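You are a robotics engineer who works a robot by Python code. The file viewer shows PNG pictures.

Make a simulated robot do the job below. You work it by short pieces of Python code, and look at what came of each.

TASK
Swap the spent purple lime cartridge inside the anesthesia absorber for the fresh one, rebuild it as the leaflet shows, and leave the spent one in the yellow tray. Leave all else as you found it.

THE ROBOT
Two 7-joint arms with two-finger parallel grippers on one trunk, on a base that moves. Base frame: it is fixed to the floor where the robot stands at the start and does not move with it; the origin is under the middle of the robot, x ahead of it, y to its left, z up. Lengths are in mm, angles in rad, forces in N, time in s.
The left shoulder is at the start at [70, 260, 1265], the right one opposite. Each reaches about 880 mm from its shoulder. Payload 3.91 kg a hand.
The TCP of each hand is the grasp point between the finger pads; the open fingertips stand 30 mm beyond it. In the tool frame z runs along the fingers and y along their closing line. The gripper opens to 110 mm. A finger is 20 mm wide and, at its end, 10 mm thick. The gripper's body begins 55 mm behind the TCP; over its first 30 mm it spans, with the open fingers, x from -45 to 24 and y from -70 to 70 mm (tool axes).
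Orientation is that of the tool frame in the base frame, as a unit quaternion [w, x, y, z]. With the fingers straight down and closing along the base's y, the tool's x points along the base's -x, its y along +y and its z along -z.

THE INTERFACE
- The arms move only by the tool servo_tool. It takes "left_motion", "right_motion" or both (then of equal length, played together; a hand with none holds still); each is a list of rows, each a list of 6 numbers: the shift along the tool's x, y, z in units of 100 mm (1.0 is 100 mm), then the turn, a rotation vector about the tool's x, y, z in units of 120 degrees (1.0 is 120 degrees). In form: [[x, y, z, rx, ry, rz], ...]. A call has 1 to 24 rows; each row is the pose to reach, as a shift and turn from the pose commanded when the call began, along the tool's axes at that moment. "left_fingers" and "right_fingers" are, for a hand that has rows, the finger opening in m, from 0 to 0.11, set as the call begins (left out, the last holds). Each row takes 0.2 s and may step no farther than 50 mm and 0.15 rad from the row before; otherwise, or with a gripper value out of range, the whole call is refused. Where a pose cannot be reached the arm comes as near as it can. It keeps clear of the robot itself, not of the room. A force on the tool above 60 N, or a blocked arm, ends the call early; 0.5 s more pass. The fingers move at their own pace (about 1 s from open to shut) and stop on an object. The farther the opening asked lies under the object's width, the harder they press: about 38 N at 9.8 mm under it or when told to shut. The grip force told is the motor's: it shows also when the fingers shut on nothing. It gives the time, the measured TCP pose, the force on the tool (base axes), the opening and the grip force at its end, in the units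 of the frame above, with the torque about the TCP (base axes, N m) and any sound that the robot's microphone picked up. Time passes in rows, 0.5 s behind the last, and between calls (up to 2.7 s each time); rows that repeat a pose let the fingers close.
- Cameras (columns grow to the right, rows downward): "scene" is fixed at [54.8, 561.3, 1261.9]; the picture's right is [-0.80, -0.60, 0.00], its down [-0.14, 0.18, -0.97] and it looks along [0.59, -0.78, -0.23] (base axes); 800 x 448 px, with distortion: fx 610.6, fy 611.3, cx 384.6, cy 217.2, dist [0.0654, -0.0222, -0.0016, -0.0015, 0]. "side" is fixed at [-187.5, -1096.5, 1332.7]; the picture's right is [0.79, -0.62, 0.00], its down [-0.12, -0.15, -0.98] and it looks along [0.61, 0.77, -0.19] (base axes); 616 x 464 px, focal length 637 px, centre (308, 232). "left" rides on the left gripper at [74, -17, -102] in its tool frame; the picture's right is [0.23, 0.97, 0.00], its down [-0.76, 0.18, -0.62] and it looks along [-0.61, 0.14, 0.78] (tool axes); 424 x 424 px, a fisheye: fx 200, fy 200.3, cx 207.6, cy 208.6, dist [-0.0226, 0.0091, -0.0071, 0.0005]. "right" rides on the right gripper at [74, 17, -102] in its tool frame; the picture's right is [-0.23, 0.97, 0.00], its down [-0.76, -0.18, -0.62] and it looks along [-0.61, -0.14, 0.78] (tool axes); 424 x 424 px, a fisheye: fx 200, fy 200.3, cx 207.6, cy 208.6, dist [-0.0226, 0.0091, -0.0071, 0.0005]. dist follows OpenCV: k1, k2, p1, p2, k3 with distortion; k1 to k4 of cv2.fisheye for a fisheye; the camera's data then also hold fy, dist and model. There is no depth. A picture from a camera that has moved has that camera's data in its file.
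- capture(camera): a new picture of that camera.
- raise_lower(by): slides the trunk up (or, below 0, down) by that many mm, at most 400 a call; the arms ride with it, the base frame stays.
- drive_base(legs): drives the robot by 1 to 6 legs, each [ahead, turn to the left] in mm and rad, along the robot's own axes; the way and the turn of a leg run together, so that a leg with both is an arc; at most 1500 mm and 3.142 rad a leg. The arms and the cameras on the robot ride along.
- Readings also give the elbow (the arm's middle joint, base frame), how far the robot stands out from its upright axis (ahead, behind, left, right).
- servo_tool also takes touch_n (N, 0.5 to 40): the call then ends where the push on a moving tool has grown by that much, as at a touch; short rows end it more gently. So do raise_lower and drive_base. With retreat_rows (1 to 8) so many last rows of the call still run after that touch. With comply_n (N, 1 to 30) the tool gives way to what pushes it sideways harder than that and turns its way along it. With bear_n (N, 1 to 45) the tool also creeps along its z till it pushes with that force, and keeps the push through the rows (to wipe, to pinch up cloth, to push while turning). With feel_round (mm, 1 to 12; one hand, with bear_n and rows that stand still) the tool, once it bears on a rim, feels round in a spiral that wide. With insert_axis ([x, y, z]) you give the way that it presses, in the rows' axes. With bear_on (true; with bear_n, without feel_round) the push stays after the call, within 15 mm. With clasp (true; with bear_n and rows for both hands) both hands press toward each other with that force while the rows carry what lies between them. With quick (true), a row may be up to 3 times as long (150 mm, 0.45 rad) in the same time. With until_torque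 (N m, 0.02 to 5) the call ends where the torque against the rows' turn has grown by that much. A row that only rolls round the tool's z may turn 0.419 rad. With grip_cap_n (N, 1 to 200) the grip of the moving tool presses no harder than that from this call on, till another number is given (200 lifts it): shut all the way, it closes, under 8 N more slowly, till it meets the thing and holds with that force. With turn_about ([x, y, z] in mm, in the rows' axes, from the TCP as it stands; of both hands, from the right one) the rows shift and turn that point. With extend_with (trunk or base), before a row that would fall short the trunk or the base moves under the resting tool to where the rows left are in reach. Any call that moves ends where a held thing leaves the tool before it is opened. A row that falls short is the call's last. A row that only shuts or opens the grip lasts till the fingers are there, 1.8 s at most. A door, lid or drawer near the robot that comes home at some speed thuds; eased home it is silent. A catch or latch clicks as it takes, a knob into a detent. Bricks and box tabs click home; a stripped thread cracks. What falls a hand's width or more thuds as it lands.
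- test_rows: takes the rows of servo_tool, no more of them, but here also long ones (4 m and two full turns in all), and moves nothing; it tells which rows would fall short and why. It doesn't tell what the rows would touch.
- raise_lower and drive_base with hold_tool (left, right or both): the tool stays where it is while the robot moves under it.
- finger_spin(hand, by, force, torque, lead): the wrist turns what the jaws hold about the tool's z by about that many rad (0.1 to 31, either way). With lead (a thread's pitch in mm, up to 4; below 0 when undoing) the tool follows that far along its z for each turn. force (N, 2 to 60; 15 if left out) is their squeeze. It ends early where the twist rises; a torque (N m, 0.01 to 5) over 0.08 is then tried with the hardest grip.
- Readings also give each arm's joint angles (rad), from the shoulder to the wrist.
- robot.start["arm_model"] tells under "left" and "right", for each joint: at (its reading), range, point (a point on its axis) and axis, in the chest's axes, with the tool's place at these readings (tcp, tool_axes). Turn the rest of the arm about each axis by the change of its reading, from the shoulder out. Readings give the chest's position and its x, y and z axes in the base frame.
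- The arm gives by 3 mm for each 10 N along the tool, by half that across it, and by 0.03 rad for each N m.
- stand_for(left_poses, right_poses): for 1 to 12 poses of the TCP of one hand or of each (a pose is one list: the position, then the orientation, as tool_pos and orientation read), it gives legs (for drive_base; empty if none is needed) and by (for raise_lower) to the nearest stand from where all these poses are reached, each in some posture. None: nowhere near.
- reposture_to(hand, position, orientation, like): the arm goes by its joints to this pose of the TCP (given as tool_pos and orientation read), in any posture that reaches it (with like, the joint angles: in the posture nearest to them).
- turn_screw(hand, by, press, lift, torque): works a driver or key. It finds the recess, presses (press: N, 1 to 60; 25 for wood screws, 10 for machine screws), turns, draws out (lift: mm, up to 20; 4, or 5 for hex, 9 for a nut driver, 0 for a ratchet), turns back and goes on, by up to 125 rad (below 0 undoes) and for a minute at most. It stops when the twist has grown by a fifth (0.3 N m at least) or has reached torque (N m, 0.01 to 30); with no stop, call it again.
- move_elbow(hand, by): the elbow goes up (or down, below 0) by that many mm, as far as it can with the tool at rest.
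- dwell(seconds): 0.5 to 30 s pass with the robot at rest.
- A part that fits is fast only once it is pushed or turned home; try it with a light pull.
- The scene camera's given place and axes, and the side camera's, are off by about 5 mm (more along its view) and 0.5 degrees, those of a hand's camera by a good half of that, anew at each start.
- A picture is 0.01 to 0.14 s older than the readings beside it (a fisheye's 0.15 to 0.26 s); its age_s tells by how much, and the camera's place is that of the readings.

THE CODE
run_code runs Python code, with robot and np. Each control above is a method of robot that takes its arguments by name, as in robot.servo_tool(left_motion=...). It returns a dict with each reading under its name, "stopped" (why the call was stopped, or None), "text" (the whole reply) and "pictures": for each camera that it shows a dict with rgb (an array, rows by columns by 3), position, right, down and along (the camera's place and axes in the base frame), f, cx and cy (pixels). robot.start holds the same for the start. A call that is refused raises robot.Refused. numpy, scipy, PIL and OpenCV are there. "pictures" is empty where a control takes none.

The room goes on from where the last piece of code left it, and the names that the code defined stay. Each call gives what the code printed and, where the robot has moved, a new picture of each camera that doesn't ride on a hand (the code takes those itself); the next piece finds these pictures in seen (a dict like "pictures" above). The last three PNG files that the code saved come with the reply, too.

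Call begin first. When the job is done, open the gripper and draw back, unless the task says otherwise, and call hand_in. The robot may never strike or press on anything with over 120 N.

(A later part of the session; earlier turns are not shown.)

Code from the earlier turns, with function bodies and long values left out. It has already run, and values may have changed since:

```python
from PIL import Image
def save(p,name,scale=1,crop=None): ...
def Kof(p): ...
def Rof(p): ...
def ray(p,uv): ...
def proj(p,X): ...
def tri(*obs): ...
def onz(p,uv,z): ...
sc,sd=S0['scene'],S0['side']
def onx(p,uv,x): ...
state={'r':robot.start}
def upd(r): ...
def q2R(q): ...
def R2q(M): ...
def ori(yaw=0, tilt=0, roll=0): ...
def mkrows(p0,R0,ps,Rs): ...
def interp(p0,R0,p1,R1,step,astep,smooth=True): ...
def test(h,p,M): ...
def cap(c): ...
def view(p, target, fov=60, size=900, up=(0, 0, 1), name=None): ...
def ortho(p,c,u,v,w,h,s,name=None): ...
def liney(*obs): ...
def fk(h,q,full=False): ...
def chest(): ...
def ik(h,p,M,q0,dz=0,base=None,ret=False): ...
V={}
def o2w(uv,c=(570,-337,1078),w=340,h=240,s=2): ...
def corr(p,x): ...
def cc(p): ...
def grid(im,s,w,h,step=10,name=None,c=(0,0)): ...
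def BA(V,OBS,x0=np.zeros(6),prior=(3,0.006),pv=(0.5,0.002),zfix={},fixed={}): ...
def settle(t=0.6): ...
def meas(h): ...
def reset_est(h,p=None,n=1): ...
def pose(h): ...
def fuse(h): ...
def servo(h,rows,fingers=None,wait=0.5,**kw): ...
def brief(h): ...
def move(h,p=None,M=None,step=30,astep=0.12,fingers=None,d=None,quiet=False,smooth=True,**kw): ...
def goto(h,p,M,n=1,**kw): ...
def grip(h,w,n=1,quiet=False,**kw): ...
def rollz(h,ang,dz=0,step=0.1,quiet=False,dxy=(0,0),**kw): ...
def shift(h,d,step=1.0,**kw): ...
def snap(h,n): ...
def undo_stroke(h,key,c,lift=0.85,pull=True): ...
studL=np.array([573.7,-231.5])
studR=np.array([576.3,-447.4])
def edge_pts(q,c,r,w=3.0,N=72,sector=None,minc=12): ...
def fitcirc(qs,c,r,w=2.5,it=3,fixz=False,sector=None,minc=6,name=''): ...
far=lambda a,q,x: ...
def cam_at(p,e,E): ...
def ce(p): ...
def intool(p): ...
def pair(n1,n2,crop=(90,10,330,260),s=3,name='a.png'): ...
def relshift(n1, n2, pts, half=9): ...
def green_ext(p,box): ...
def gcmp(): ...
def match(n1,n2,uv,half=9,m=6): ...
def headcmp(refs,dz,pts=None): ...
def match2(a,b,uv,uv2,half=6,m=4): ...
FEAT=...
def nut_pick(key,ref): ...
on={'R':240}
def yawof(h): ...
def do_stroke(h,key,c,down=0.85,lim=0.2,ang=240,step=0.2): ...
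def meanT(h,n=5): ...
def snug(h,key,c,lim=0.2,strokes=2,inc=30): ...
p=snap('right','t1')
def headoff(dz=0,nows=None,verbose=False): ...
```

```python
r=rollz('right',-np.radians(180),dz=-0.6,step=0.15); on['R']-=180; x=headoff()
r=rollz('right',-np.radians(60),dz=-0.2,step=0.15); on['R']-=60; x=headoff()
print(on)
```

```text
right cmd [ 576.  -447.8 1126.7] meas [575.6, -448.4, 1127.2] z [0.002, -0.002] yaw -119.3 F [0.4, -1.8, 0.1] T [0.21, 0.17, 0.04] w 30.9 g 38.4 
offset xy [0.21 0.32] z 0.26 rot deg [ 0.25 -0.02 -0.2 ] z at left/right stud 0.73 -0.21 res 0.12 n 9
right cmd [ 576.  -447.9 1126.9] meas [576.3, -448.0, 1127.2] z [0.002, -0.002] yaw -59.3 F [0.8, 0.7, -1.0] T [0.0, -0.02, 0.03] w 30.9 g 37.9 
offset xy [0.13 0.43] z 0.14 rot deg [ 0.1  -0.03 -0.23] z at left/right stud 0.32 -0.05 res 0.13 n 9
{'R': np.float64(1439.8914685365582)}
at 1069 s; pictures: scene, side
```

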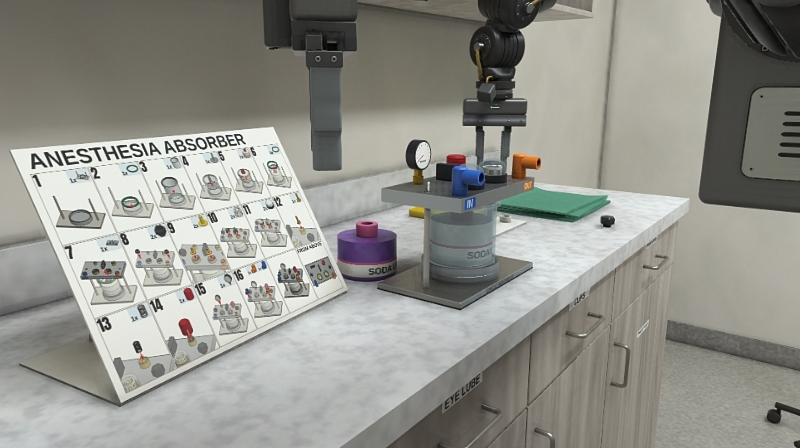

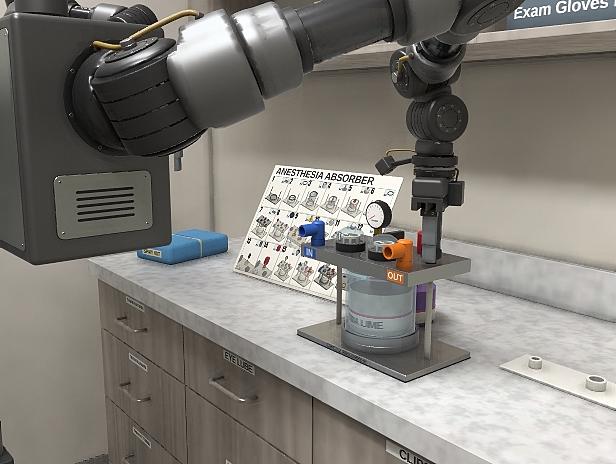

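```python
grip('right',0.044,n=4)
shift('right',[0,0,55],step=5)
goto('right',[530,-620,1185],ori(200),n=0)
nut_pick('L','n7')
goto('right',[500,-750,1222],ori(180),n=0)
goto('right',[540,-420,1222],ori(260),n=0)
goto('right',[*studL,1220],ori(300.7))
goto('right',[*studL,1175],ori(300.7),step=10)
goto('right',[*studL,1150],ori(300.7),step=5)
save(cap('scene'),'c.png',10,(395,140,465,210)); save(cap('side'),'b.png',10,(305,190,375,260))
```

```text
right cmd [ 576.  -447.9 1126.9] meas [576.7, -447.2, 1129.0] z [0.002, -0.002] yaw -59.3 F [0.2, 0.3, -0.3] T [-0.01, -0.02, 0.0] w 43.9 g 0.1 
right cmd [ 575.8 -447.9 1182. ] meas [574.4, -448.0, 1182.8] z [0.002, -0.002] yaw -59.3 F [0.1, -0.4, 0.6] T [0.02, 0.0, 0.02] w 43.9 g 0.0 
right cmd [ 529.9 -619.7 1185. ] meas [529.6, -618.9, 1184.8] z [-0.0, -0.0] yaw -160.0 F [-0.5, 0.2, 0.0] T [0.02, -0.01, 0.02] w 43.9 g 0.1 
right cmd [ 505.4 -869.4 1150. ] meas [506.4, -867.5, 1150.0] z [0.0, 0.0] yaw 120.2 F [-0.5, -0.5, -0.3] T [-0.01, 0.01, 0.01] w 43.9 g 0.0 
right cmd [ 495.3 -890.3 1040. ] meas [496.4, -891.2, 1040.2] z [0.0, 0.0] yaw 120.2 F [-0.2, -0.5, -0.2] T [0.01, -0.01, -0.03] w 43.9 g 0.1 
right cmd [ 495.  -889.9 1001.3] meas [495.2, -889.3, 1002.0] z [0.0, 0.0] yaw 120.2 F [-0.3, 0.4, 0.6] T [-0.01, -0.03, -0.05] w 43.9 g 0.1 
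vs release picture: px [ 0.25 -1.  ] 0.9986516833305359 tool off by [-0.09  1.01  0.  ]
right cmd [ 495.1 -890.8  955.8] meas [495.1, -890.6, 954.6] z [0.0, 0.0] yaw 120.2 F [-1.0, -0.3, -0.5] T [0.0, 0.02, 0.0] w 43.9 g 0.0 
right cmd [ 495.1 -890.8  955.8] meas [495.4, -890.8, 954.4] z [0.0, 0.0] yaw 120.2 F [-0.8, 0.5, 0.3] T [-0.03, 0.02, -0.03] w 31.2 g 21.5 
right cmd [ 495.2 -890.6  980.9] meas [496.2, -889.7, 981.4] z [0.001, 0.001] yaw 120.2 F [0.5, 0.7, 0.0] T [0.02, -0.01, -0.02] w 31.2 g 21.4 
in hand vs first grip (array([ 1.12, -0.38]), 0.8980647325515747) (array([0.25, 0.5 ]), 0.9783272743225098)
right cmd [ 500.  -762.9 1200.8] meas [500.0, -762.9, 1200.8] z [0.004, 0.002] yaw 174.5 F [-0.4, -0.8, -0.6] T [-0.03, -0.03, 0.02] w 31.2 g 21.4 
   >> right hand out of reach, approached as far as the arm can: row 11 (row 11: joint 3, 5 at its end (1 is at the shoulder); short by 17.0 mm and 0.07 rad)
Traceback (most recent call last):
  File "code72", line 6, in <module>
    goto('right',[500,-750,1222],ori(180),n=0)
    ~~~~^^^^^^^^^^^^^^^^^^^^^^^^^^^^^^^^^^^^^^
  File "code29", line 61, in goto
    brief(h); raise RuntimeError('goto failed')
              ^^^^^^^^^^^^^^^^^^^^^^^^^^^^^^^^^
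RuntimeError: goto failed
at 1101 s; pictures: scene, side, a.png
```

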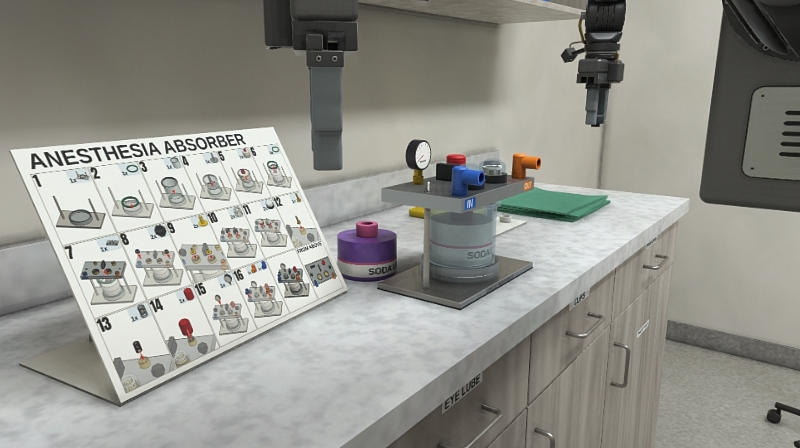

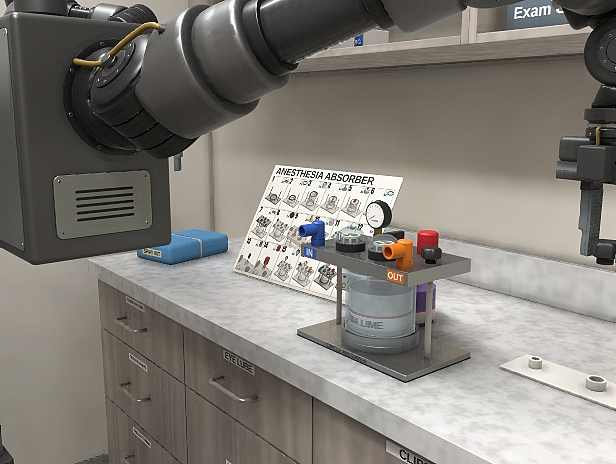

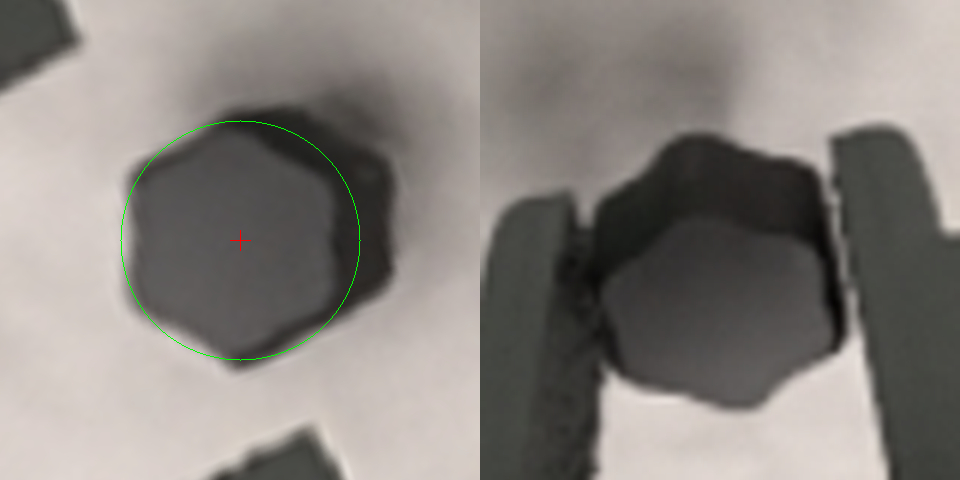

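```python
goto('right',[510,-600,1185],ori(190),n=0)
goto('right',[530,-420,1215],ori(260),n=0)
goto('right',[*studL,1215],ori(300.7))
goto('right',[*studL,1175],ori(300.7),step=10)
goto('right',[*studL,1150],ori(300.7),step=5)
save(cap('scene'),'c.png',10,(395,140,465,210)); save(cap('side'),'b.png',10,(305,190,375,260))
```

```text
right cmd [ 510.  -598.8 1183.5] meas [509.9, -597.7, 1182.0] z [-0.0, -0.0] yaw -170.1 F [0.2, -1.2, 0.3] T [0.02, 0.01, 0.02] w 31.2 g 21.3 
right cmd [ 530.4 -419.7 1214.5] meas [531.2, -419.1, 1213.5] z [-0.001, -0.0] yaw -100.0 F [0.8, -0.4, -0.3] T [0.01, 0.02, 0.0] w 31.2 g 21.7 
right cmd [ 573.5 -231.4 1214.7] meas [572.5, -231.2, 1213.5] z [0.0, -0.001] yaw -59.3 F [0.5, -0.3, 0.6] T [0.02, -0.03, 0.0] w 31.2 g 21.4 
right cmd [ 573.7 -231.4 1175. ] meas [573.9, -231.0, 1175.3] z [0.0, -0.001] yaw -59.3 F [-0.3, -0.6, -0.8] T [-0.01, -0.02, 0.02] w 31.2 g 21.2 
right cmd [ 573.8 -231.2 1150.2] meas [574.5, -229.6, 1151.3] z [0.0, -0.001] yaw -59.3 F [0.8, -1.0, -1.2] T [0.02, -0.06, -0.01] w 31.2 g 21.8
at 1117 s; pictures: scene, side, c.png, b.png
```

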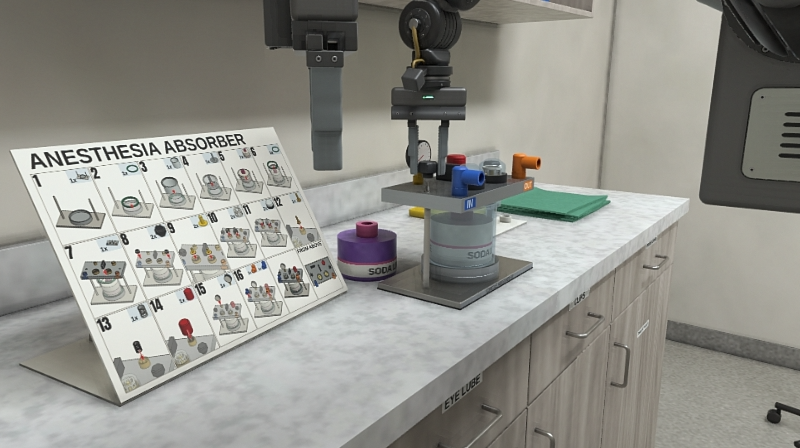

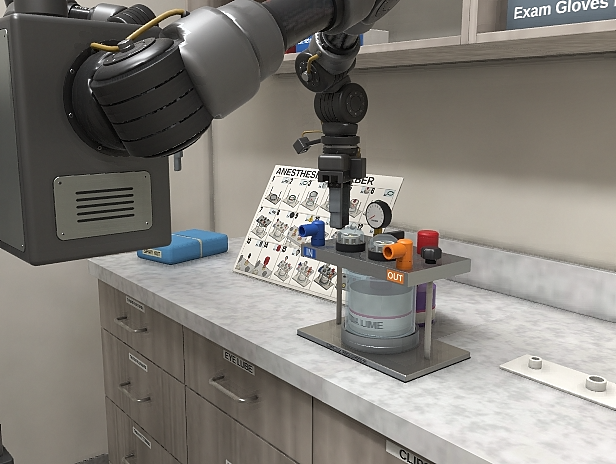

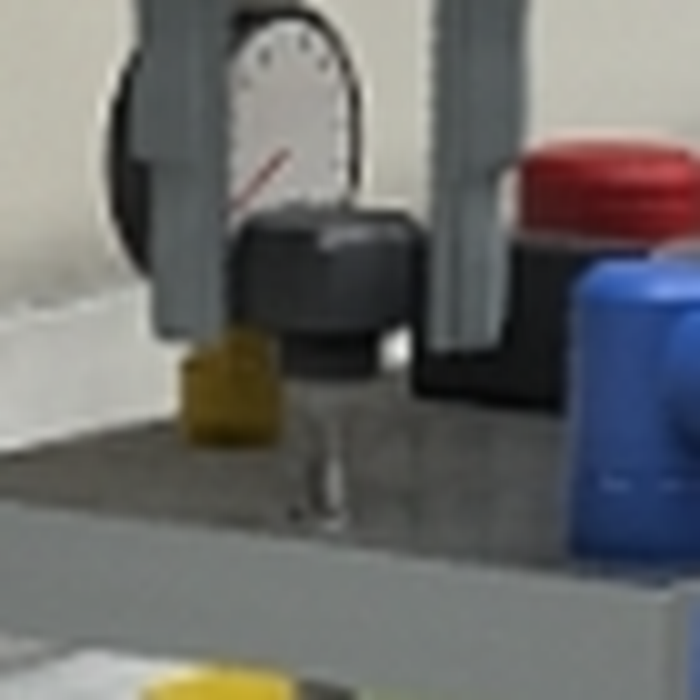

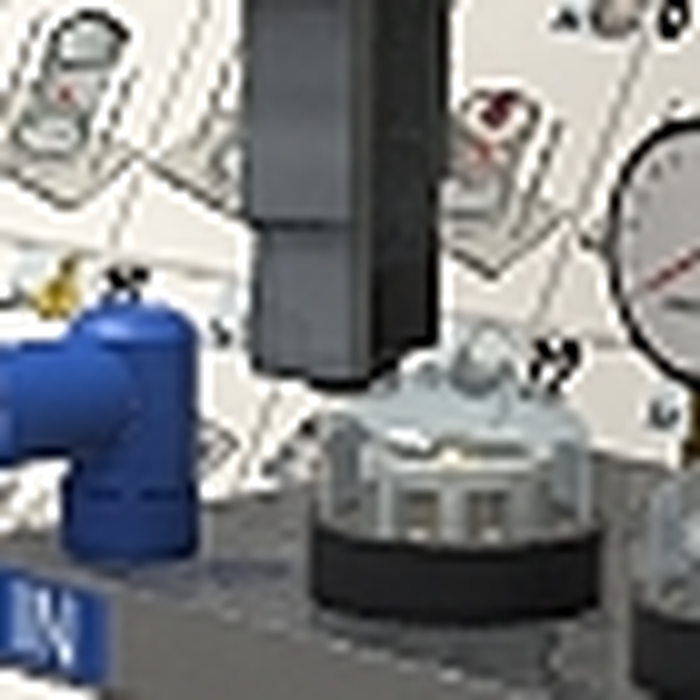

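```python
shift('right',[0.3,0.2,-4],step=1)
r=shift('right',[0,0,-16],step=0.7,touch_n=3)
if state['right_tool_pos'][2]>1137:
    pb=pose('right')[0]
    r=servo('right',[[0]*6]*3,bear_n=6,feel_round=3); brief('right')
save(cap('scene'),'c.png',10,(395,140,465,210))
```

```text
right cmd [ 574.1 -230.8 1146.2] meas [574.1, -229.5, 1146.1] z [0.001, -0.001] yaw -59.3 F [-0.2, 0.2, -0.7] T [0.02, 0.02, -0.02] w 31.2 g 21.4 
right cmd [ 574.  -230.9 1141.1] meas [573.4, -231.2, 1141.1] z [0.001, -0.001] yaw -59.3 F [-0.6, -0.6, -0.1] T [-0.01, -0.01, -0.01] w 31.2 g 21.3 STOP stopped in row 10 (right hand): the force on the tool changed by as much as was 
right cmd [ 574.  -230.6 1131.5] meas [574.0, -230.6, 1131.5] z [-0.003, 0.006] yaw -58.2 F [-2.7, -2.4, 3.3] T [-0.02, 0.01, -0.03] w 31.2 g 22.2 STOP stopped in row 3 (right hand): it sank and bears again, or is held from two side
   >> the right tool went since the first touch: [0.1, -0.2, -0.3]
at 1133 s; pictures: scene, side, c.png
```

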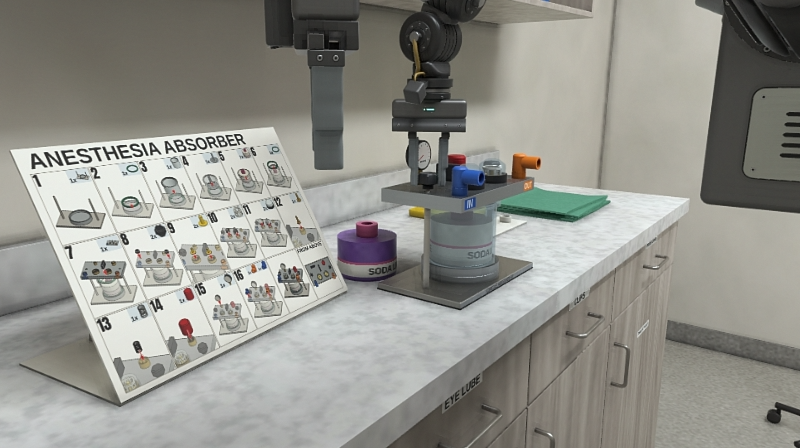

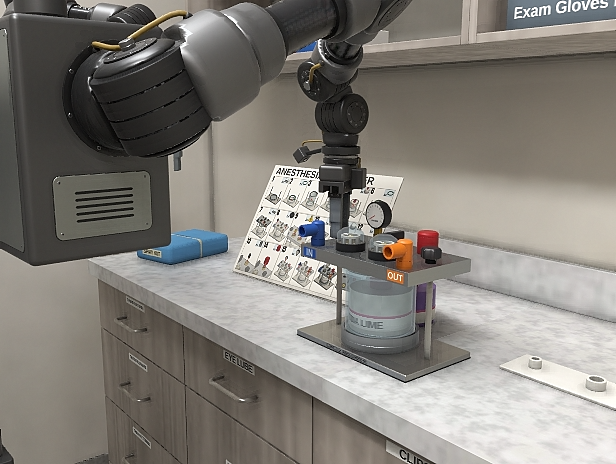

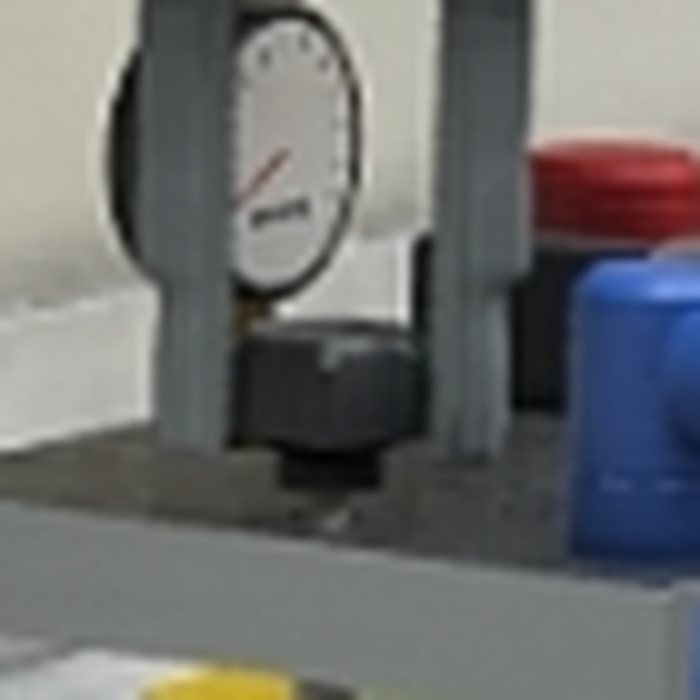

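```python
move('right',[573.7,-231.1,1131.3],ori(300.7),step=0.5)
r=rollz('right',np.radians(240),dz=1.0,step=0.2,until_torque=0.25)
on['L']=240
r=shift('right',[0,0,4.5],step=0.5,touch_n=6)
assert r['stopped'], 'not caught'
for i in range(4):
    r=do_stroke('right','L',studL)
    if r['stopped']: break
x=headoff()
save(cap('scene'),'c.png',10,(395,140,465,210))
```

```text
right cmd [ 574.1 -230.8 1131.3] meas [574.0, -230.5, 1131.5] z [0.0, 0.001] yaw -59.2 F [-3.0, -0.6, 0.6] T [0.1, 0.03, 0.01] w 31.2 g 21.1 
right cmd [ 573.9 -231.1 1130.2] meas [573.6, -232.4, 1131.3] z [0.002, 0.0] yaw 60.7 F [-0.4, -3.8, 4.5] T [0.02, 0.2, -0.01] w 31.2 g 21.7 
right cmd [ 573.9 -231.2 1130.9] meas [573.7, -232.3, 1131.3] z [0.001, -0.001] yaw 60.5 F [-1.3, -5.3, 1.8] T [0.05, 0.11, -0.03] w 31.2 g 21.8 STOP stopped in row 7 (right hand): the force on the tool changed by as much as was a
right cmd [ 574.  -231.5 1130.4] meas [574.4, -232.0, 1129.9] z [0.0, -0.001] yaw 60.5 F [-2.4, -3.8, -0.5] T [-0.03, 0.07, 0.01] w 30.8 g 22.0 
--- {'R': np.float64(1439.8914685365582), 'L': np.float64(480.0478359621955)}
right cmd [ 573.6 -231.5 1129. ] meas [572.7, -232.2, 1127.8] z [0.0, -0.001] yaw 60.5 F [-2.3, -3.8, -0.3] T [-0.12, -0.13, 0.03] w 31.1 g 24.7 
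--- {'R': np.float64(1439.8914685365582), 'L': np.float64(720.0843200461435)}
right cmd [ 573.8 -231.2 1128.4] meas [574.1, -232.1, 1128.7] z [0.001, -0.002] yaw 60.5 F [-2.7, -5.1, 5.0] T [-0.01, 0.13, 0.01] w 31.5 g 22.6 
--- {'R': np.float64(1439.8914685365582), 'L': np.float64(960.0910271246867)}
right cmd [ 573.7 -231.4 1127.7] meas [574.0, -230.1, 1128.5] z [0.001, -0.001] yaw 60.5 F [1.7, 2.0, 0.5] T [0.02, -0.02, -0.03] w 31.2 g 25.4 
--- {'R': np.float64(1439.8914685365582), 'L': np.float64(1200.0533282864326)}
offset xy [0.06 0.42] z 0.01 rot deg [ 0.09  0.1  -0.26] z at left/right stud 0.19 -0.17 res 0.2 n 9
at 1198 s; pictures: scene, side, c.png
```

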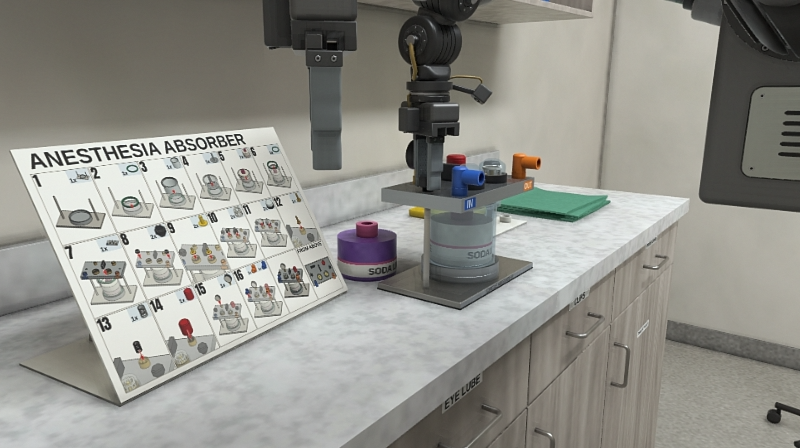

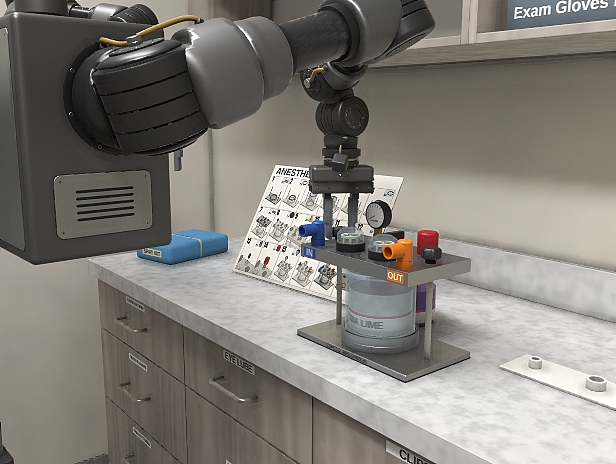

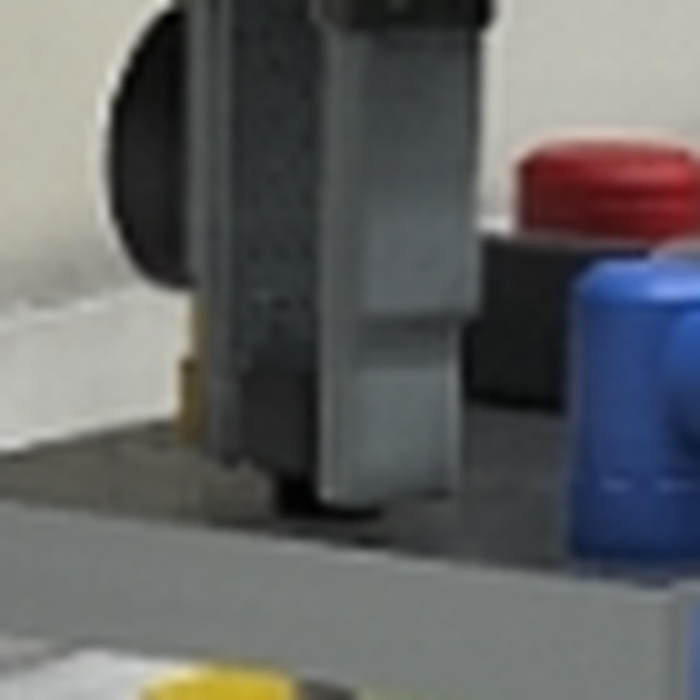

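```python
r=snug('right','L',studL,lim=0.15,strokes=2,inc=20)
x=headoff(); print(on)
```

```text
1220 Tz 0.025 F [0.1, 2.9, -1.0] z 1127.7 w 30.8 g 38.3
1240 Tz -0.025 F [1.9, 1.3, 1.2] z 1127.8 w 30.8 g 38.2
1260 Tz 0.025 F [2.3, 1.4, 4.1] z 1127.7 w 30.8 g 38.1
1280 Tz 0.025 F [1.5, 1.4, 1.6] z 1128.5 w 30.8 g 38.5
1300 Tz 0.045 F [1.2, -1.6, 1.6] z 1128.5 w 30.8 g 38.1
1320 Tz 0.035 F [2.9, -0.3, -0.2] z 1128.7 w 30.8 g 37.6
1340 Tz 0.040 F [3.5, -1.7, 0.7] z 1128.6 w 30.8 g 37.5
1360 Tz 0.030 F [3.9, -1.6, 0.3] z 1127.2 w 30.8 g 37.8
1380 Tz 0.025 F [1.7, -3.8, 2.9] z 1127.1 w 30.8 g 38.2
1400 Tz 0.020 F [3.1, -3.5, 2.5] z 1127.7 w 30.8 g 38.2
1420 Tz 0.060 F [0.4, -4.2, 2.2] z 1127.6 w 30.8 g 38.6
1440 Tz 0.075 F [-0.8, -4.8, 0.7] z 1127.1 w 30.8 g 37.7
right cmd [ 573.6 -231.5 1126.2] meas [573.2, -231.4, 1125.9] z [0.003, -0.001] yaw -71.9 F [0.5, -1.5, 0.6] T [0.0, 0.0, -0.05] w 30.9 g 37.7 STOP stopped in row 5 (right hand): the torque grew by the amount asked; the commande
1453 Tz -0.015 F [0.5, -1.5, 0.6] z 1125.9 w 30.9 g 37.7
offset xy [-0.01  0.48] z -0.13 rot deg [-0.01  0.09 -0.27] z at left/right stud -0.15 -0.11 res 0.14 n 9
{'R': np.float64(1439.8914685365582), 'L': np.float64(1452.535450040632)}
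at 1257 s; pictures: scene, side
```

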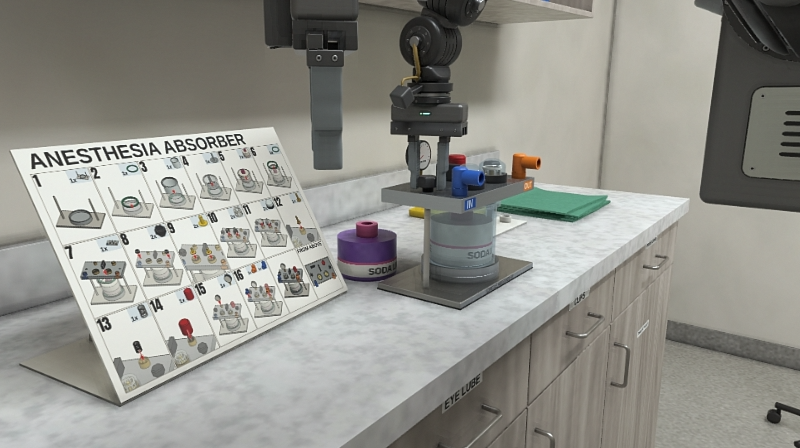

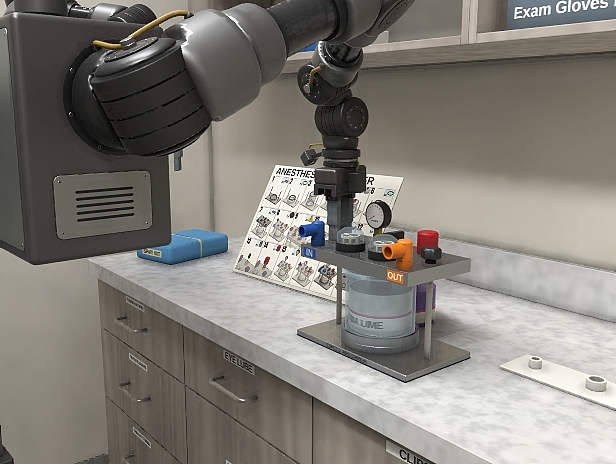

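```python
def tighten(h,key,target,maxdeg,inc=8):
    done=0
    while done<maxdeg:
        y0=yawof(h); r=rollz(h,np.radians(inc),dz=0.03,step=0.035,until_torque=0.35,quiet=True); d=(y0-yawof(h)+90)%360-90; on[key]+=d; done+=inc
        T=meanT(h,4); extra=[l for l in r['text'].split('\n') if any(w in l for w in('sound','click','crack','thud'))]
        print(round(on[key]),'Tz %.3f'%T[2],'F',state[h+'_force'],'w',state[h+'_gripper_width'],extra)
        if r['stopped'] or T[2]>target: break
tighten('right','L',0.17,48)
x=headoff()
p=snap('right','t2'); save(p,'a.png',4,(110,80,330,280))
```

```text
1460 Tz 0.060 F [3.1, 0.6, 1.6] w 30.9 []
1468 Tz 0.072 F [1.4, -2.6, 0.9] w 30.9 []
1477 Tz 0.075 F [0.0, -2.4, -0.8] w 30.9 []
1485 Tz 0.005 F [-2.8, -3.1, -0.2] w 30.9 []
1492 Tz 0.062 F [-0.4, -1.0, 0.8] w 30.9 []
1501 Tz 0.050 F [-1.3, 0.1, -1.0] w 30.9 []
offset xy [0.04 0.51] z -0.17 rot deg [-0.04  0.08 -0.29] z at left/right stud -0.24 -0.10 res 0.16 n 9
at 1281 s; pictures: scene, side, a.png
```

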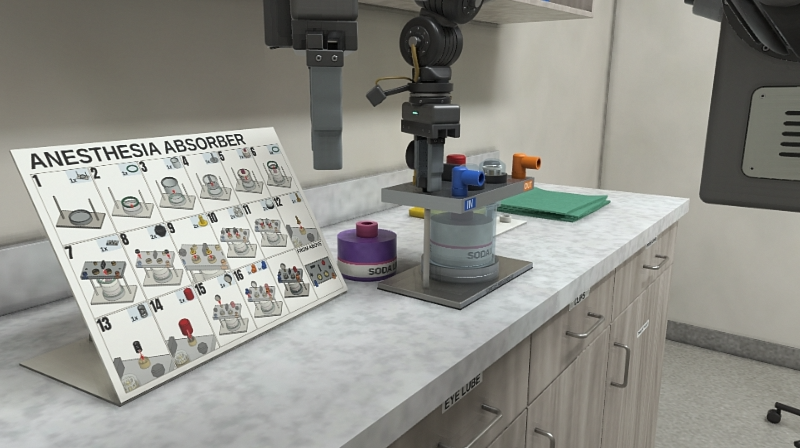

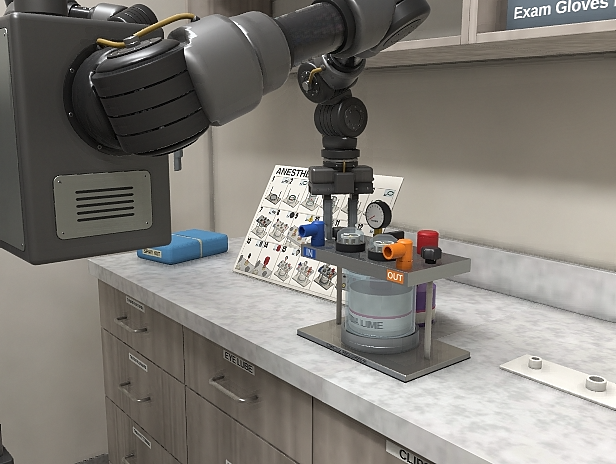

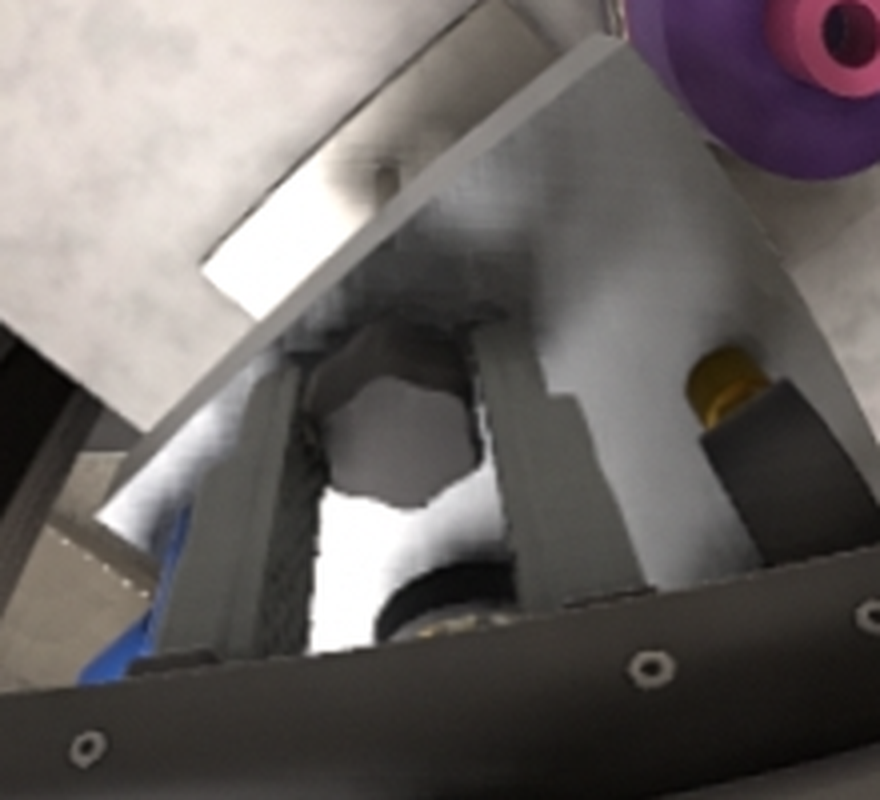

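```python
def to_nut(c,yaw):
    grip('right',0.044,n=4,quiet=True)
    p0,R0=pose('right')
    goto('right',[p0[0],p0[1],1205],R0,n=0,step=10,touch_n=6)
    goto('right',[c[0],c[1],1205],ori(yaw))
    goto('right',[c[0],c[1],1152],ori(yaw),step=10,touch_n=6)
    r=move('right',[c[0],c[1],1127],ori(yaw),step=3,touch_n=4); assert not r['stopped']
    grip('right',0.0,n=6,grip_cap_n=35)
to_nut(studR,300.7)
tighten('right','R',0.17,100,inc=10)
x=headoff()
p=snap('right','t2'); save(p,'a.png',4,(110,80,330,280))
```

```text
right cmd [ 573.5 -231.3 1205.1] meas [574.9, -230.6, 1206.2] z [0.004, -0.002] yaw -119.9 F [0.2, 0.5, 0.0] T [-0.01, -0.02, 0.01] w 43.9 g 0.1 
right cmd [ 576.2 -447.3 1205. ] meas [575.6, -446.7, 1205.2] z [0.0, 0.0] yaw -59.3 F [0.4, -0.4, 0.4] T [0.0, 0.01, 0.05] w 43.9 g 0.0 
right cmd [ 576.2 -447.3 1152.2] meas [575.7, -446.6, 1153.1] z [0.0, -0.0] yaw -59.3 F [0.4, 0.0, 0.0] T [-0.01, -0.01, 0.0] w 43.9 g 0.0 
right cmd [ 576.5 -447.2 1127.2] meas [577.7, -446.1, 1128.6] z [0.0, 0.0] yaw -59.3 F [-0.1, 0.0, -0.2] T [-0.01, 0.01, 0.0] w 43.9 g 0.0 
right cmd [ 576.5 -447.2 1127.2] meas [577.1, -446.5, 1128.5] z [0.0, 0.0] yaw -59.3 F [-1.2, -0.9, -0.4] T [-0.12, 0.15, 0.06] w 31.0 g 38.1 
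1450 Tz 0.058 F [-1.8, 2.1, 1.3] w 31.0 []
1460 Tz 0.035 F [0.2, -0.8, 0.7] w 31.0 []
1470 Tz 0.078 F [-0.7, 1.5, 2.9] w 31.0 []
1480 Tz 0.075 F [-3.9, 0.5, -0.1] w 31.0 []
1490 Tz 0.073 F [-2.2, -2.1, -0.2] w 31.0 []
1500 Tz 0.080 F [-5.6, 0.5, 2.1] w 31.0 []
1510 Tz 0.077 F [-0.2, 0.7, 2.2] w 31.0 []
1520 Tz 0.070 F [-1.3, -1.4, 3.2] w 31.0 []
1530 Tz 0.100 F [-1.0, -1.9, 2.0] w 31.0 []
1540 Tz 0.087 F [-2.0, 0.9, 0.0] w 31.0 []
offset xy [0.17 0.51] z -0.10 rot deg [ 0.03 -0.07 -0.28] z at left/right stud -0.04 -0.16 res 0.12 n 9
at 1343 s; pictures: scene, side, a.png
```

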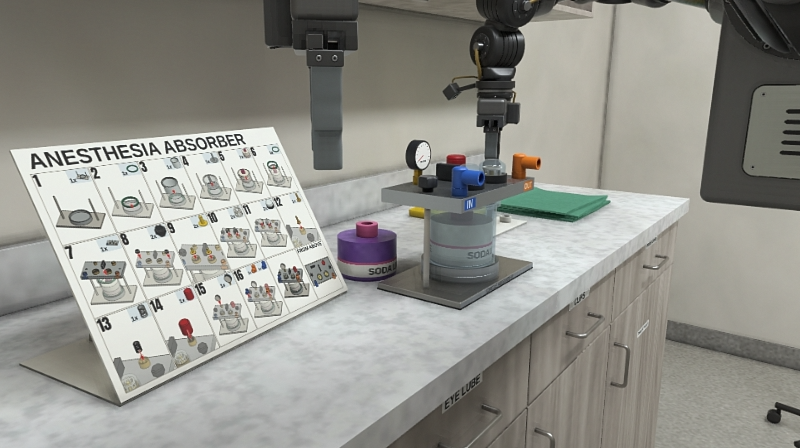

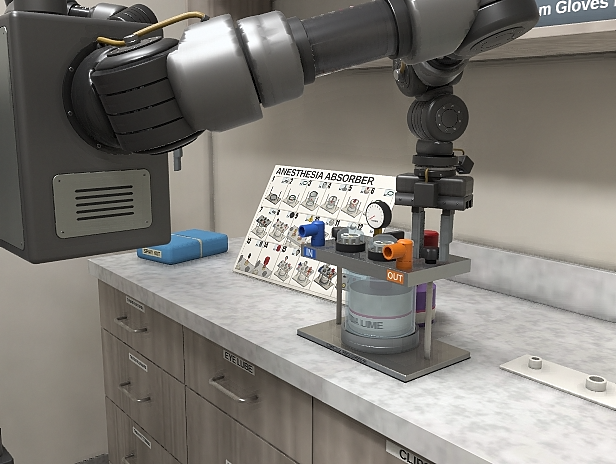

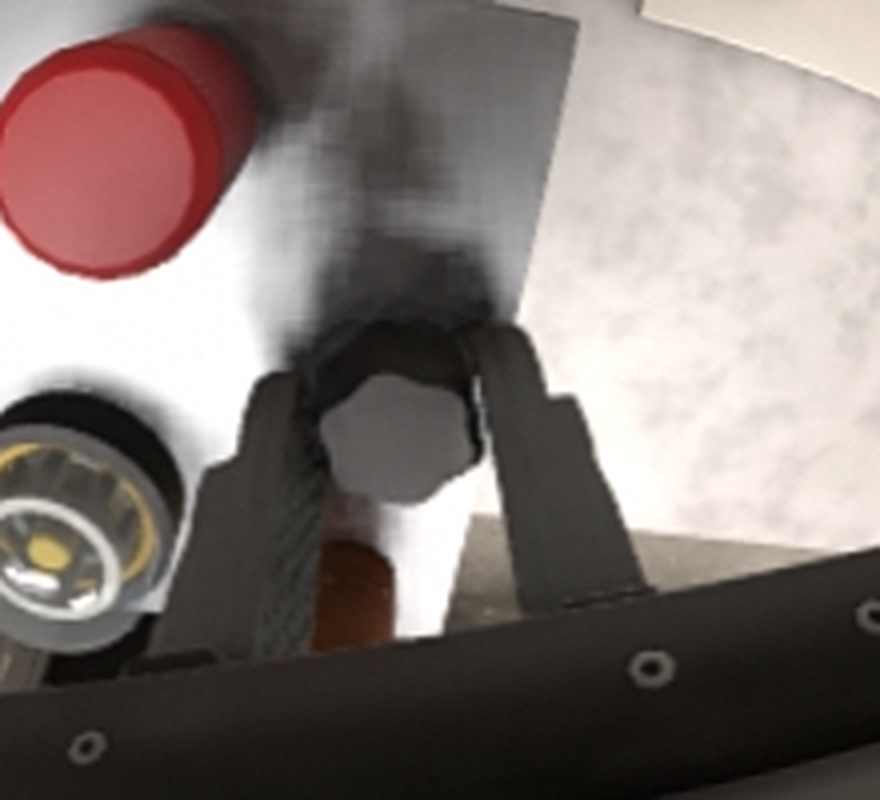

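```python
tighten('right','R',0.17,80,inc=10)
x=headoff()
to_nut(studL,300.7)
tighten('right','L',0.17,120,inc=10)
x=headoff(); print(on)
```

```text
1550 Tz 0.107 F [-2.9, 1.4, 0.4] w 31.0 []
1560 Tz 0.075 F [0.5, -0.2, 3.8] w 31.0 []
1570 Tz 0.090 F [-2.7, 1.4, 2.1] w 31.0 []
1580 Tz 0.082 F [-2.7, -1.7, 0.6] w 30.8 []
1590 Tz 0.085 F [-1.2, -0.1, 0.1] w 30.8 []
1600 Tz 0.083 F [-1.4, 0.2, -0.2] w 30.8 []
1610 Tz -0.007 F [-0.5, -0.5, 3.2] w 30.1 []
right cmd [ 576.1 -448.  1127.3] meas [576.7, -448.3, 1127.5] z [-0.002, 0.001] yaw 124.8 F [0.2, 0.8, 0.7] T [0.05, 0.01, -0.08] w 30.2 g 38.5 STOP stopped in row 4 (right hand): the torque grew by the amount asked; the commande
1616 Tz -0.038 F [0.2, 0.8, 0.7] w 30.2 []
offset xy [0.26 0.52] z -0.10 rot deg [ 0.07 -0.1  -0.24] z at left/right stud 0.04 -0.24 res 0.12 n 9
right cmd [ 576.2 -448.  1205.2] meas [576.6, -448.3, 1205.6] z [-0.0, 0.002] yaw 124.9 F [-0.4, -0.6, -0.9] T [0.0, 0.0, -0.02] w 44.5 g 0.1 
right cmd [ 573.6 -231.4 1204.7] meas [573.2, -231.2, 1203.8] z [0.001, 0.0] yaw -59.3 F [0.1, -1.3, -0.4] T [0.0, -0.02, -0.03] w 44.5 g 0.1 
right cmd [ 573.7 -231.6 1152.1] meas [573.5, -232.4, 1152.4] z [0.0, 0.0] yaw -59.3 F [-0.5, -0.9, 0.2] T [0.02, -0.03, -0.01] w 44.5 g 0.1 
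right cmd [ 573.6 -231.4 1126.9] meas [573.3, -230.8, 1126.6] z [0.0, 0.0] yaw -59.3 F [0.6, -0.3, -0.9] T [0.0, 0.03, 0.01] w 44.5 g 0.1 
right cmd [ 573.6 -231.4 1126.9] meas [572.9, -231.0, 1126.4] z [0.0, 0.0] yaw -59.3 F [-2.9, -1.1, -0.3] T [-0.03, 0.07, -0.04] w 30.8 g 38.0 
1510 Tz 0.105 F [-2.3, 1.3, 0.3] w 30.8 []
1520 Tz 0.090 F [-1.6, -0.1, 0.2] w 30.8 []
1530 Tz 0.107 F [-2.7, 2.1, 0.4] w 30.8 []
1540 Tz 0.085 F [1.9, 1.1, 0.3] w 30.8 []
1550 Tz 0.088 F [1.6, 1.6, -0.2] w 30.8 []
1560 Tz 0.335 F [2.6, 0.2, 0.0] w 30.9 []
offset xy [0.08 0.39] z -0.31 rot deg [ 0.01  0.03 -0.31] z at left/right stud -0.28 -0.34 res 0.13 n 9
{'R': np.float64(1615.7360233424495), 'L': np.float64(1560.3265432089238)}
at 1431 s; pictures: scene, side
```

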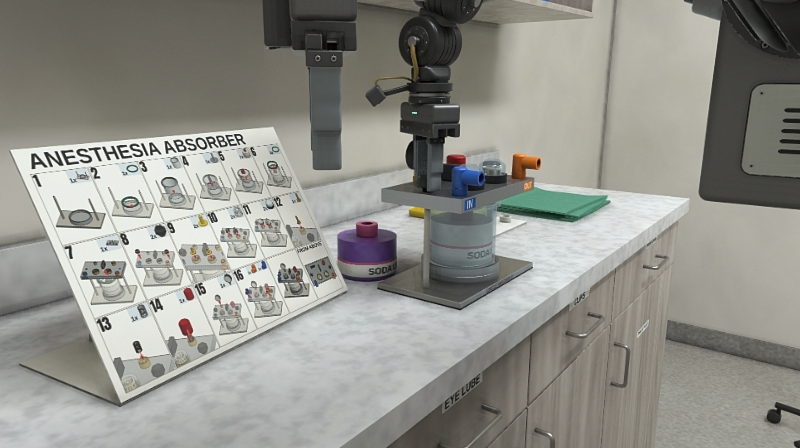

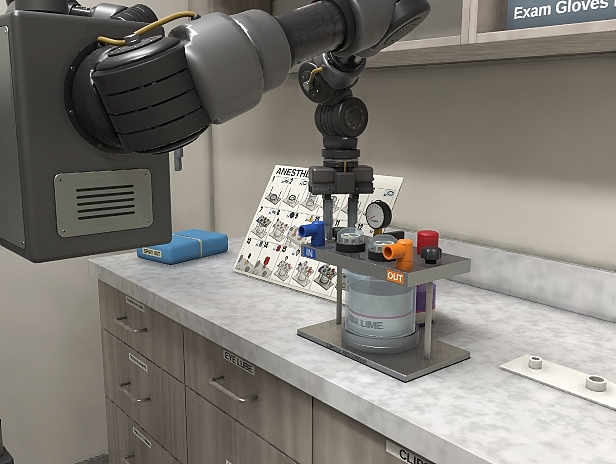

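```python
print(meanT('right',4))
def probe(h,key):
    for i in range(4):
        y0=yawof(h); r=rollz(h,np.radians(2),step=0.012,until_torque=0.4,quiet=True); on[key]+=(y0-yawof(h)+90)%360-90
        T=meanT(h,3); print(round(on[key],1),'Tz %.3f'%T[2],'w',state[h+'_gripper_width'],[l for l in r['text'].split('\n') if any(w in l for w in('sound','click','crack','thud'))])
        if r['stopped'] or T[2]>0.35: break
probe('right','L')
p=snap('right','t3'); save(p,'a.png',4,(110,80,330,280))
to_nut(studR,124.8)
p=snap('right','t4'); save(p,'b.png',4,(110,80,330,280))
probe('right','R')
x=headoff(); print(on)
```

```text
[-0.01 -0.03  0.35]
1562.3 Tz 0.247 w 30.9 []
1564.3 Tz 0.217 w 30.8 []
1566.3 Tz 0.153 w 30.4 []
1568.3 Tz 0.043 w 30.4 []
right cmd [ 573.4 -231.  1205. ] meas [575.1, -229.7, 1204.8] z [0.001, 0.0] yaw -127.1 F [-0.3, -0.3, -0.6] T [0.04, 0.0, -0.02] w 44.3 g 0.0 
right cmd [ 576.2 -447.4 1205.2] meas [575.8, -447.5, 1205.6] z [-0.0, -0.0] yaw 124.8 F [-0.4, 0.4, 0.1] T [0.0, 0.0, 0.0] w 44.3 g 0.0 
right cmd [ 576.3 -447.4 1152.2] meas [576.5, -447.5, 1152.9] z [-0.0, -0.0] yaw 124.8 F [0.0, -0.3, -0.6] T [-0.02, 0.02, 0.02] w 44.3 g 0.1 
right cmd [ 576.2 -447.6 1127. ] meas [575.7, -448.7, 1127.3] z [-0.0, -0.0] yaw 124.8 F [-0.3, 0.1, 0.5] T [0.0, 0.01, -0.01] w 44.3 g 0.0 
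right cmd [ 576.2 -447.6 1127. ] meas [576.9, -448.0, 1126.4] z [-0.0, -0.0] yaw 124.8 F [0.5, 0.8, 0.3] T [-0.01, -0.04, 0.04] w 30.2 g 37.8 
right cmd [ 576.3 -447.7 1127. ] meas [576.8, -447.9, 1126.4] z [0.001, 0.002] yaw 123.9 F [0.6, 0.9, -0.3] T [0.05, 0.1, 0.02] w 30.2 g 37.6 STOP stopped in row 3 (right hand): the torque grew by the amount asked; the commande
1616.6 Tz 0.020 w 30.2 []
offset xy [0.16 0.51] z -0.22 rot deg [ 0.01 -0.04 -0.28] z at left/right stud -0.19 -0.24 res 0.12 n 9
{'R': np.float64(1616.6084638080508), 'L': np.float64(1568.2956307798358)}
at 1468 s; pictures: scene, side, a.png, b.png
```

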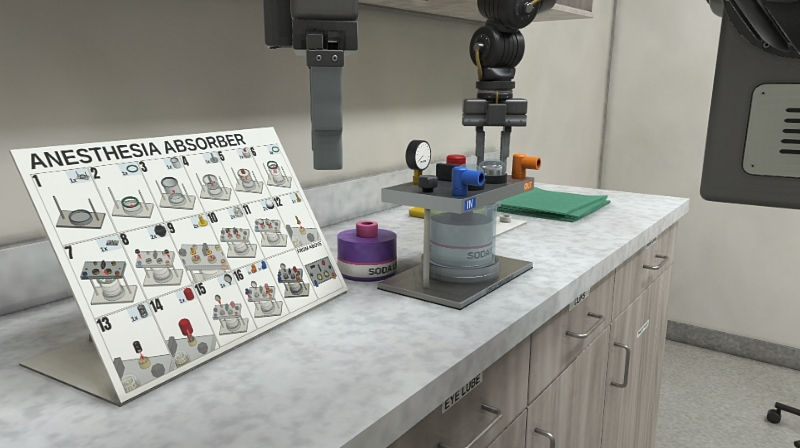

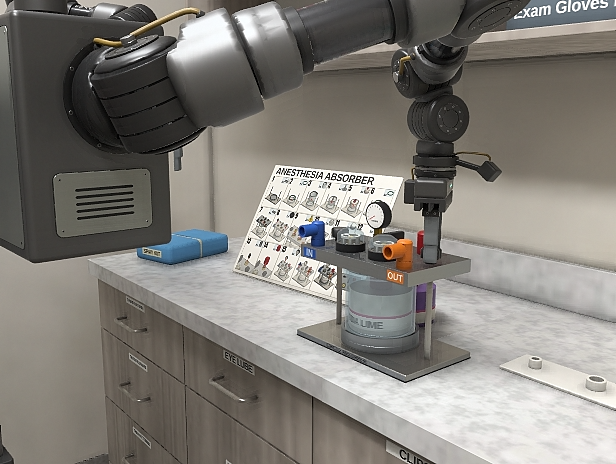

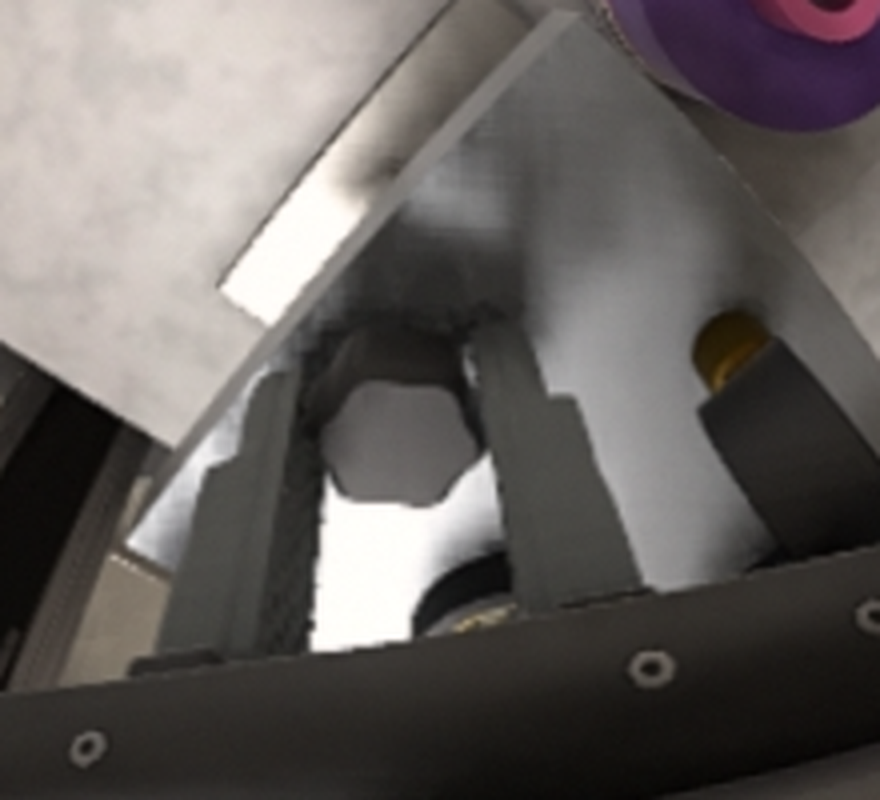

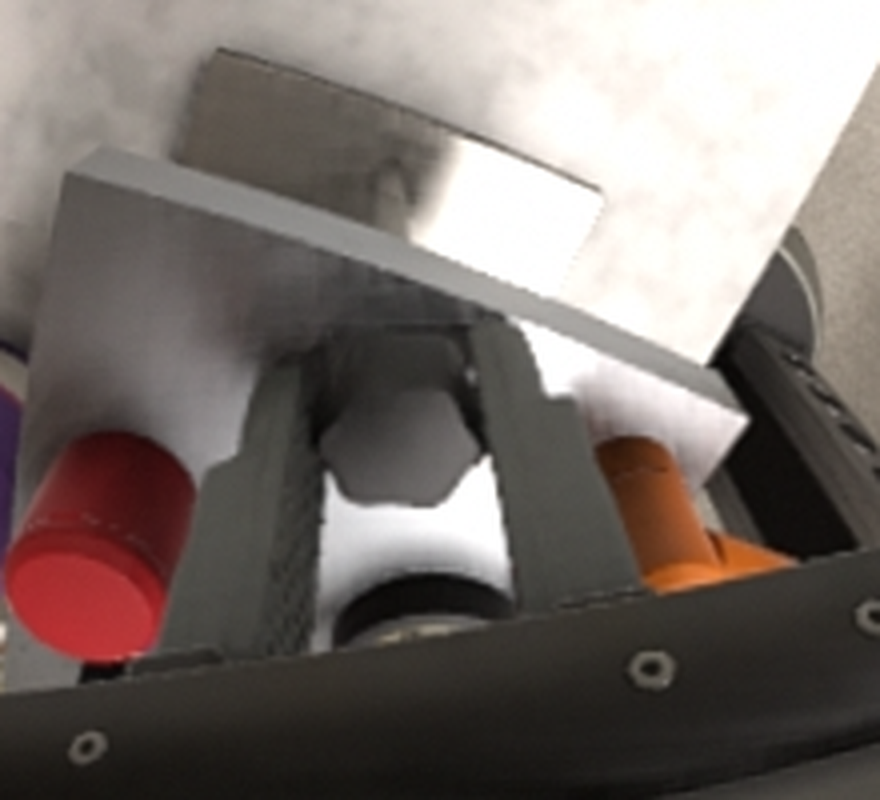

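```python
grip('right',0.044,n=4,quiet=True)
p0,R0=pose('right')
goto('right',[p0[0],p0[1],1212],R0,n=0,step=10,touch_n=6)
goto('right',[590,-330,1215],ori(20),fingers=0.11)
p=snap('right','z1')
a=ortho(ce(V['b']|{'est':V['b']['tool']}),[575,-339,1100],[0,-1,0],[1,0,0],320,220,3); b=ortho(ce(p),[575,-339,1100],[0,-1,0],[1,0,0],320,220,3)
Image.fromarray(np.vstack([a,b])).save('a.png')
s1=cap('side'); c1=cap('scene')
for nm,a_,b_,uv in (('right nut side',sd,s1,(431,254)),('left nut scene',sc,c1,(428,181)),('red',sd,s1,(428,232)),('gauge',sc,c1,(422,155))): print(nm,match2(a_,b_,uv,uv,half=11))
print('pole',onz(V['n7'],(358,172),0),[onz(V['n7'],u,0) for u in ((367,117),(397,147),(316,207))], [onz(V['n3'],u,0) for u in ((212,224),(302,208))])
goto('right',[470,-560,1170],ori(40),n=0)
p=snap('right','z2'); save(p,'b.png',2)
ortho(ce(p),[0,-600,0],[0,-1,0],[1,0,0],2400,1600,0.5,'c.png');
```

```text
right cmd [ 576.4 -447.8 1212. ] meas [577.1, -448.5, 1211.9] z [0.001, 0.002] yaw 123.9 F [0.5, -0.4, -0.2] T [0.01, -0.01, 0.02] w 44.1 g 0.0 
right cmd [ 590.  -329.8 1215. ] meas [589.9, -329.2, 1215.1] z [0.001, -0.001] yaw 20.0 F [-0.7, 0.7, -0.1] T [0.02, 0.0, 0.0] w 109.9 g 0.1 
right nut side (array([0.12, 0.12]), 0.9613748788833618)
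left nut scene (array([-0.25,  0.12]), 0.9953122735023499)
red (array([-0.12,  0.25]), 0.995568037033081)
gauge (array([-0.38,  0.12]), 0.9880104660987854)
pole [-738.7  -795.57    0.  ] [array([ -540.94, -1190.19,     0.  ]), array([-1037.97, -1188.89,     0.  ]), array([-553.2 , -379.62,    0.  ])] [array([-531.78, -388.08,    0.  ]), array([ -539.73, -1189.86,     0.  ])]
right cmd [ 470.3 -560.6 1169.4] meas [471.3, -562.2, 1167.5] z [-0.0, 0.001] yaw 40.0 F [0.3, -0.7, 0.4] T [0.03, 0.01, 0.01] w 109.9 g 0.0
at 1484 s; pictures: scene, side, a.png, b.png, c.png
```

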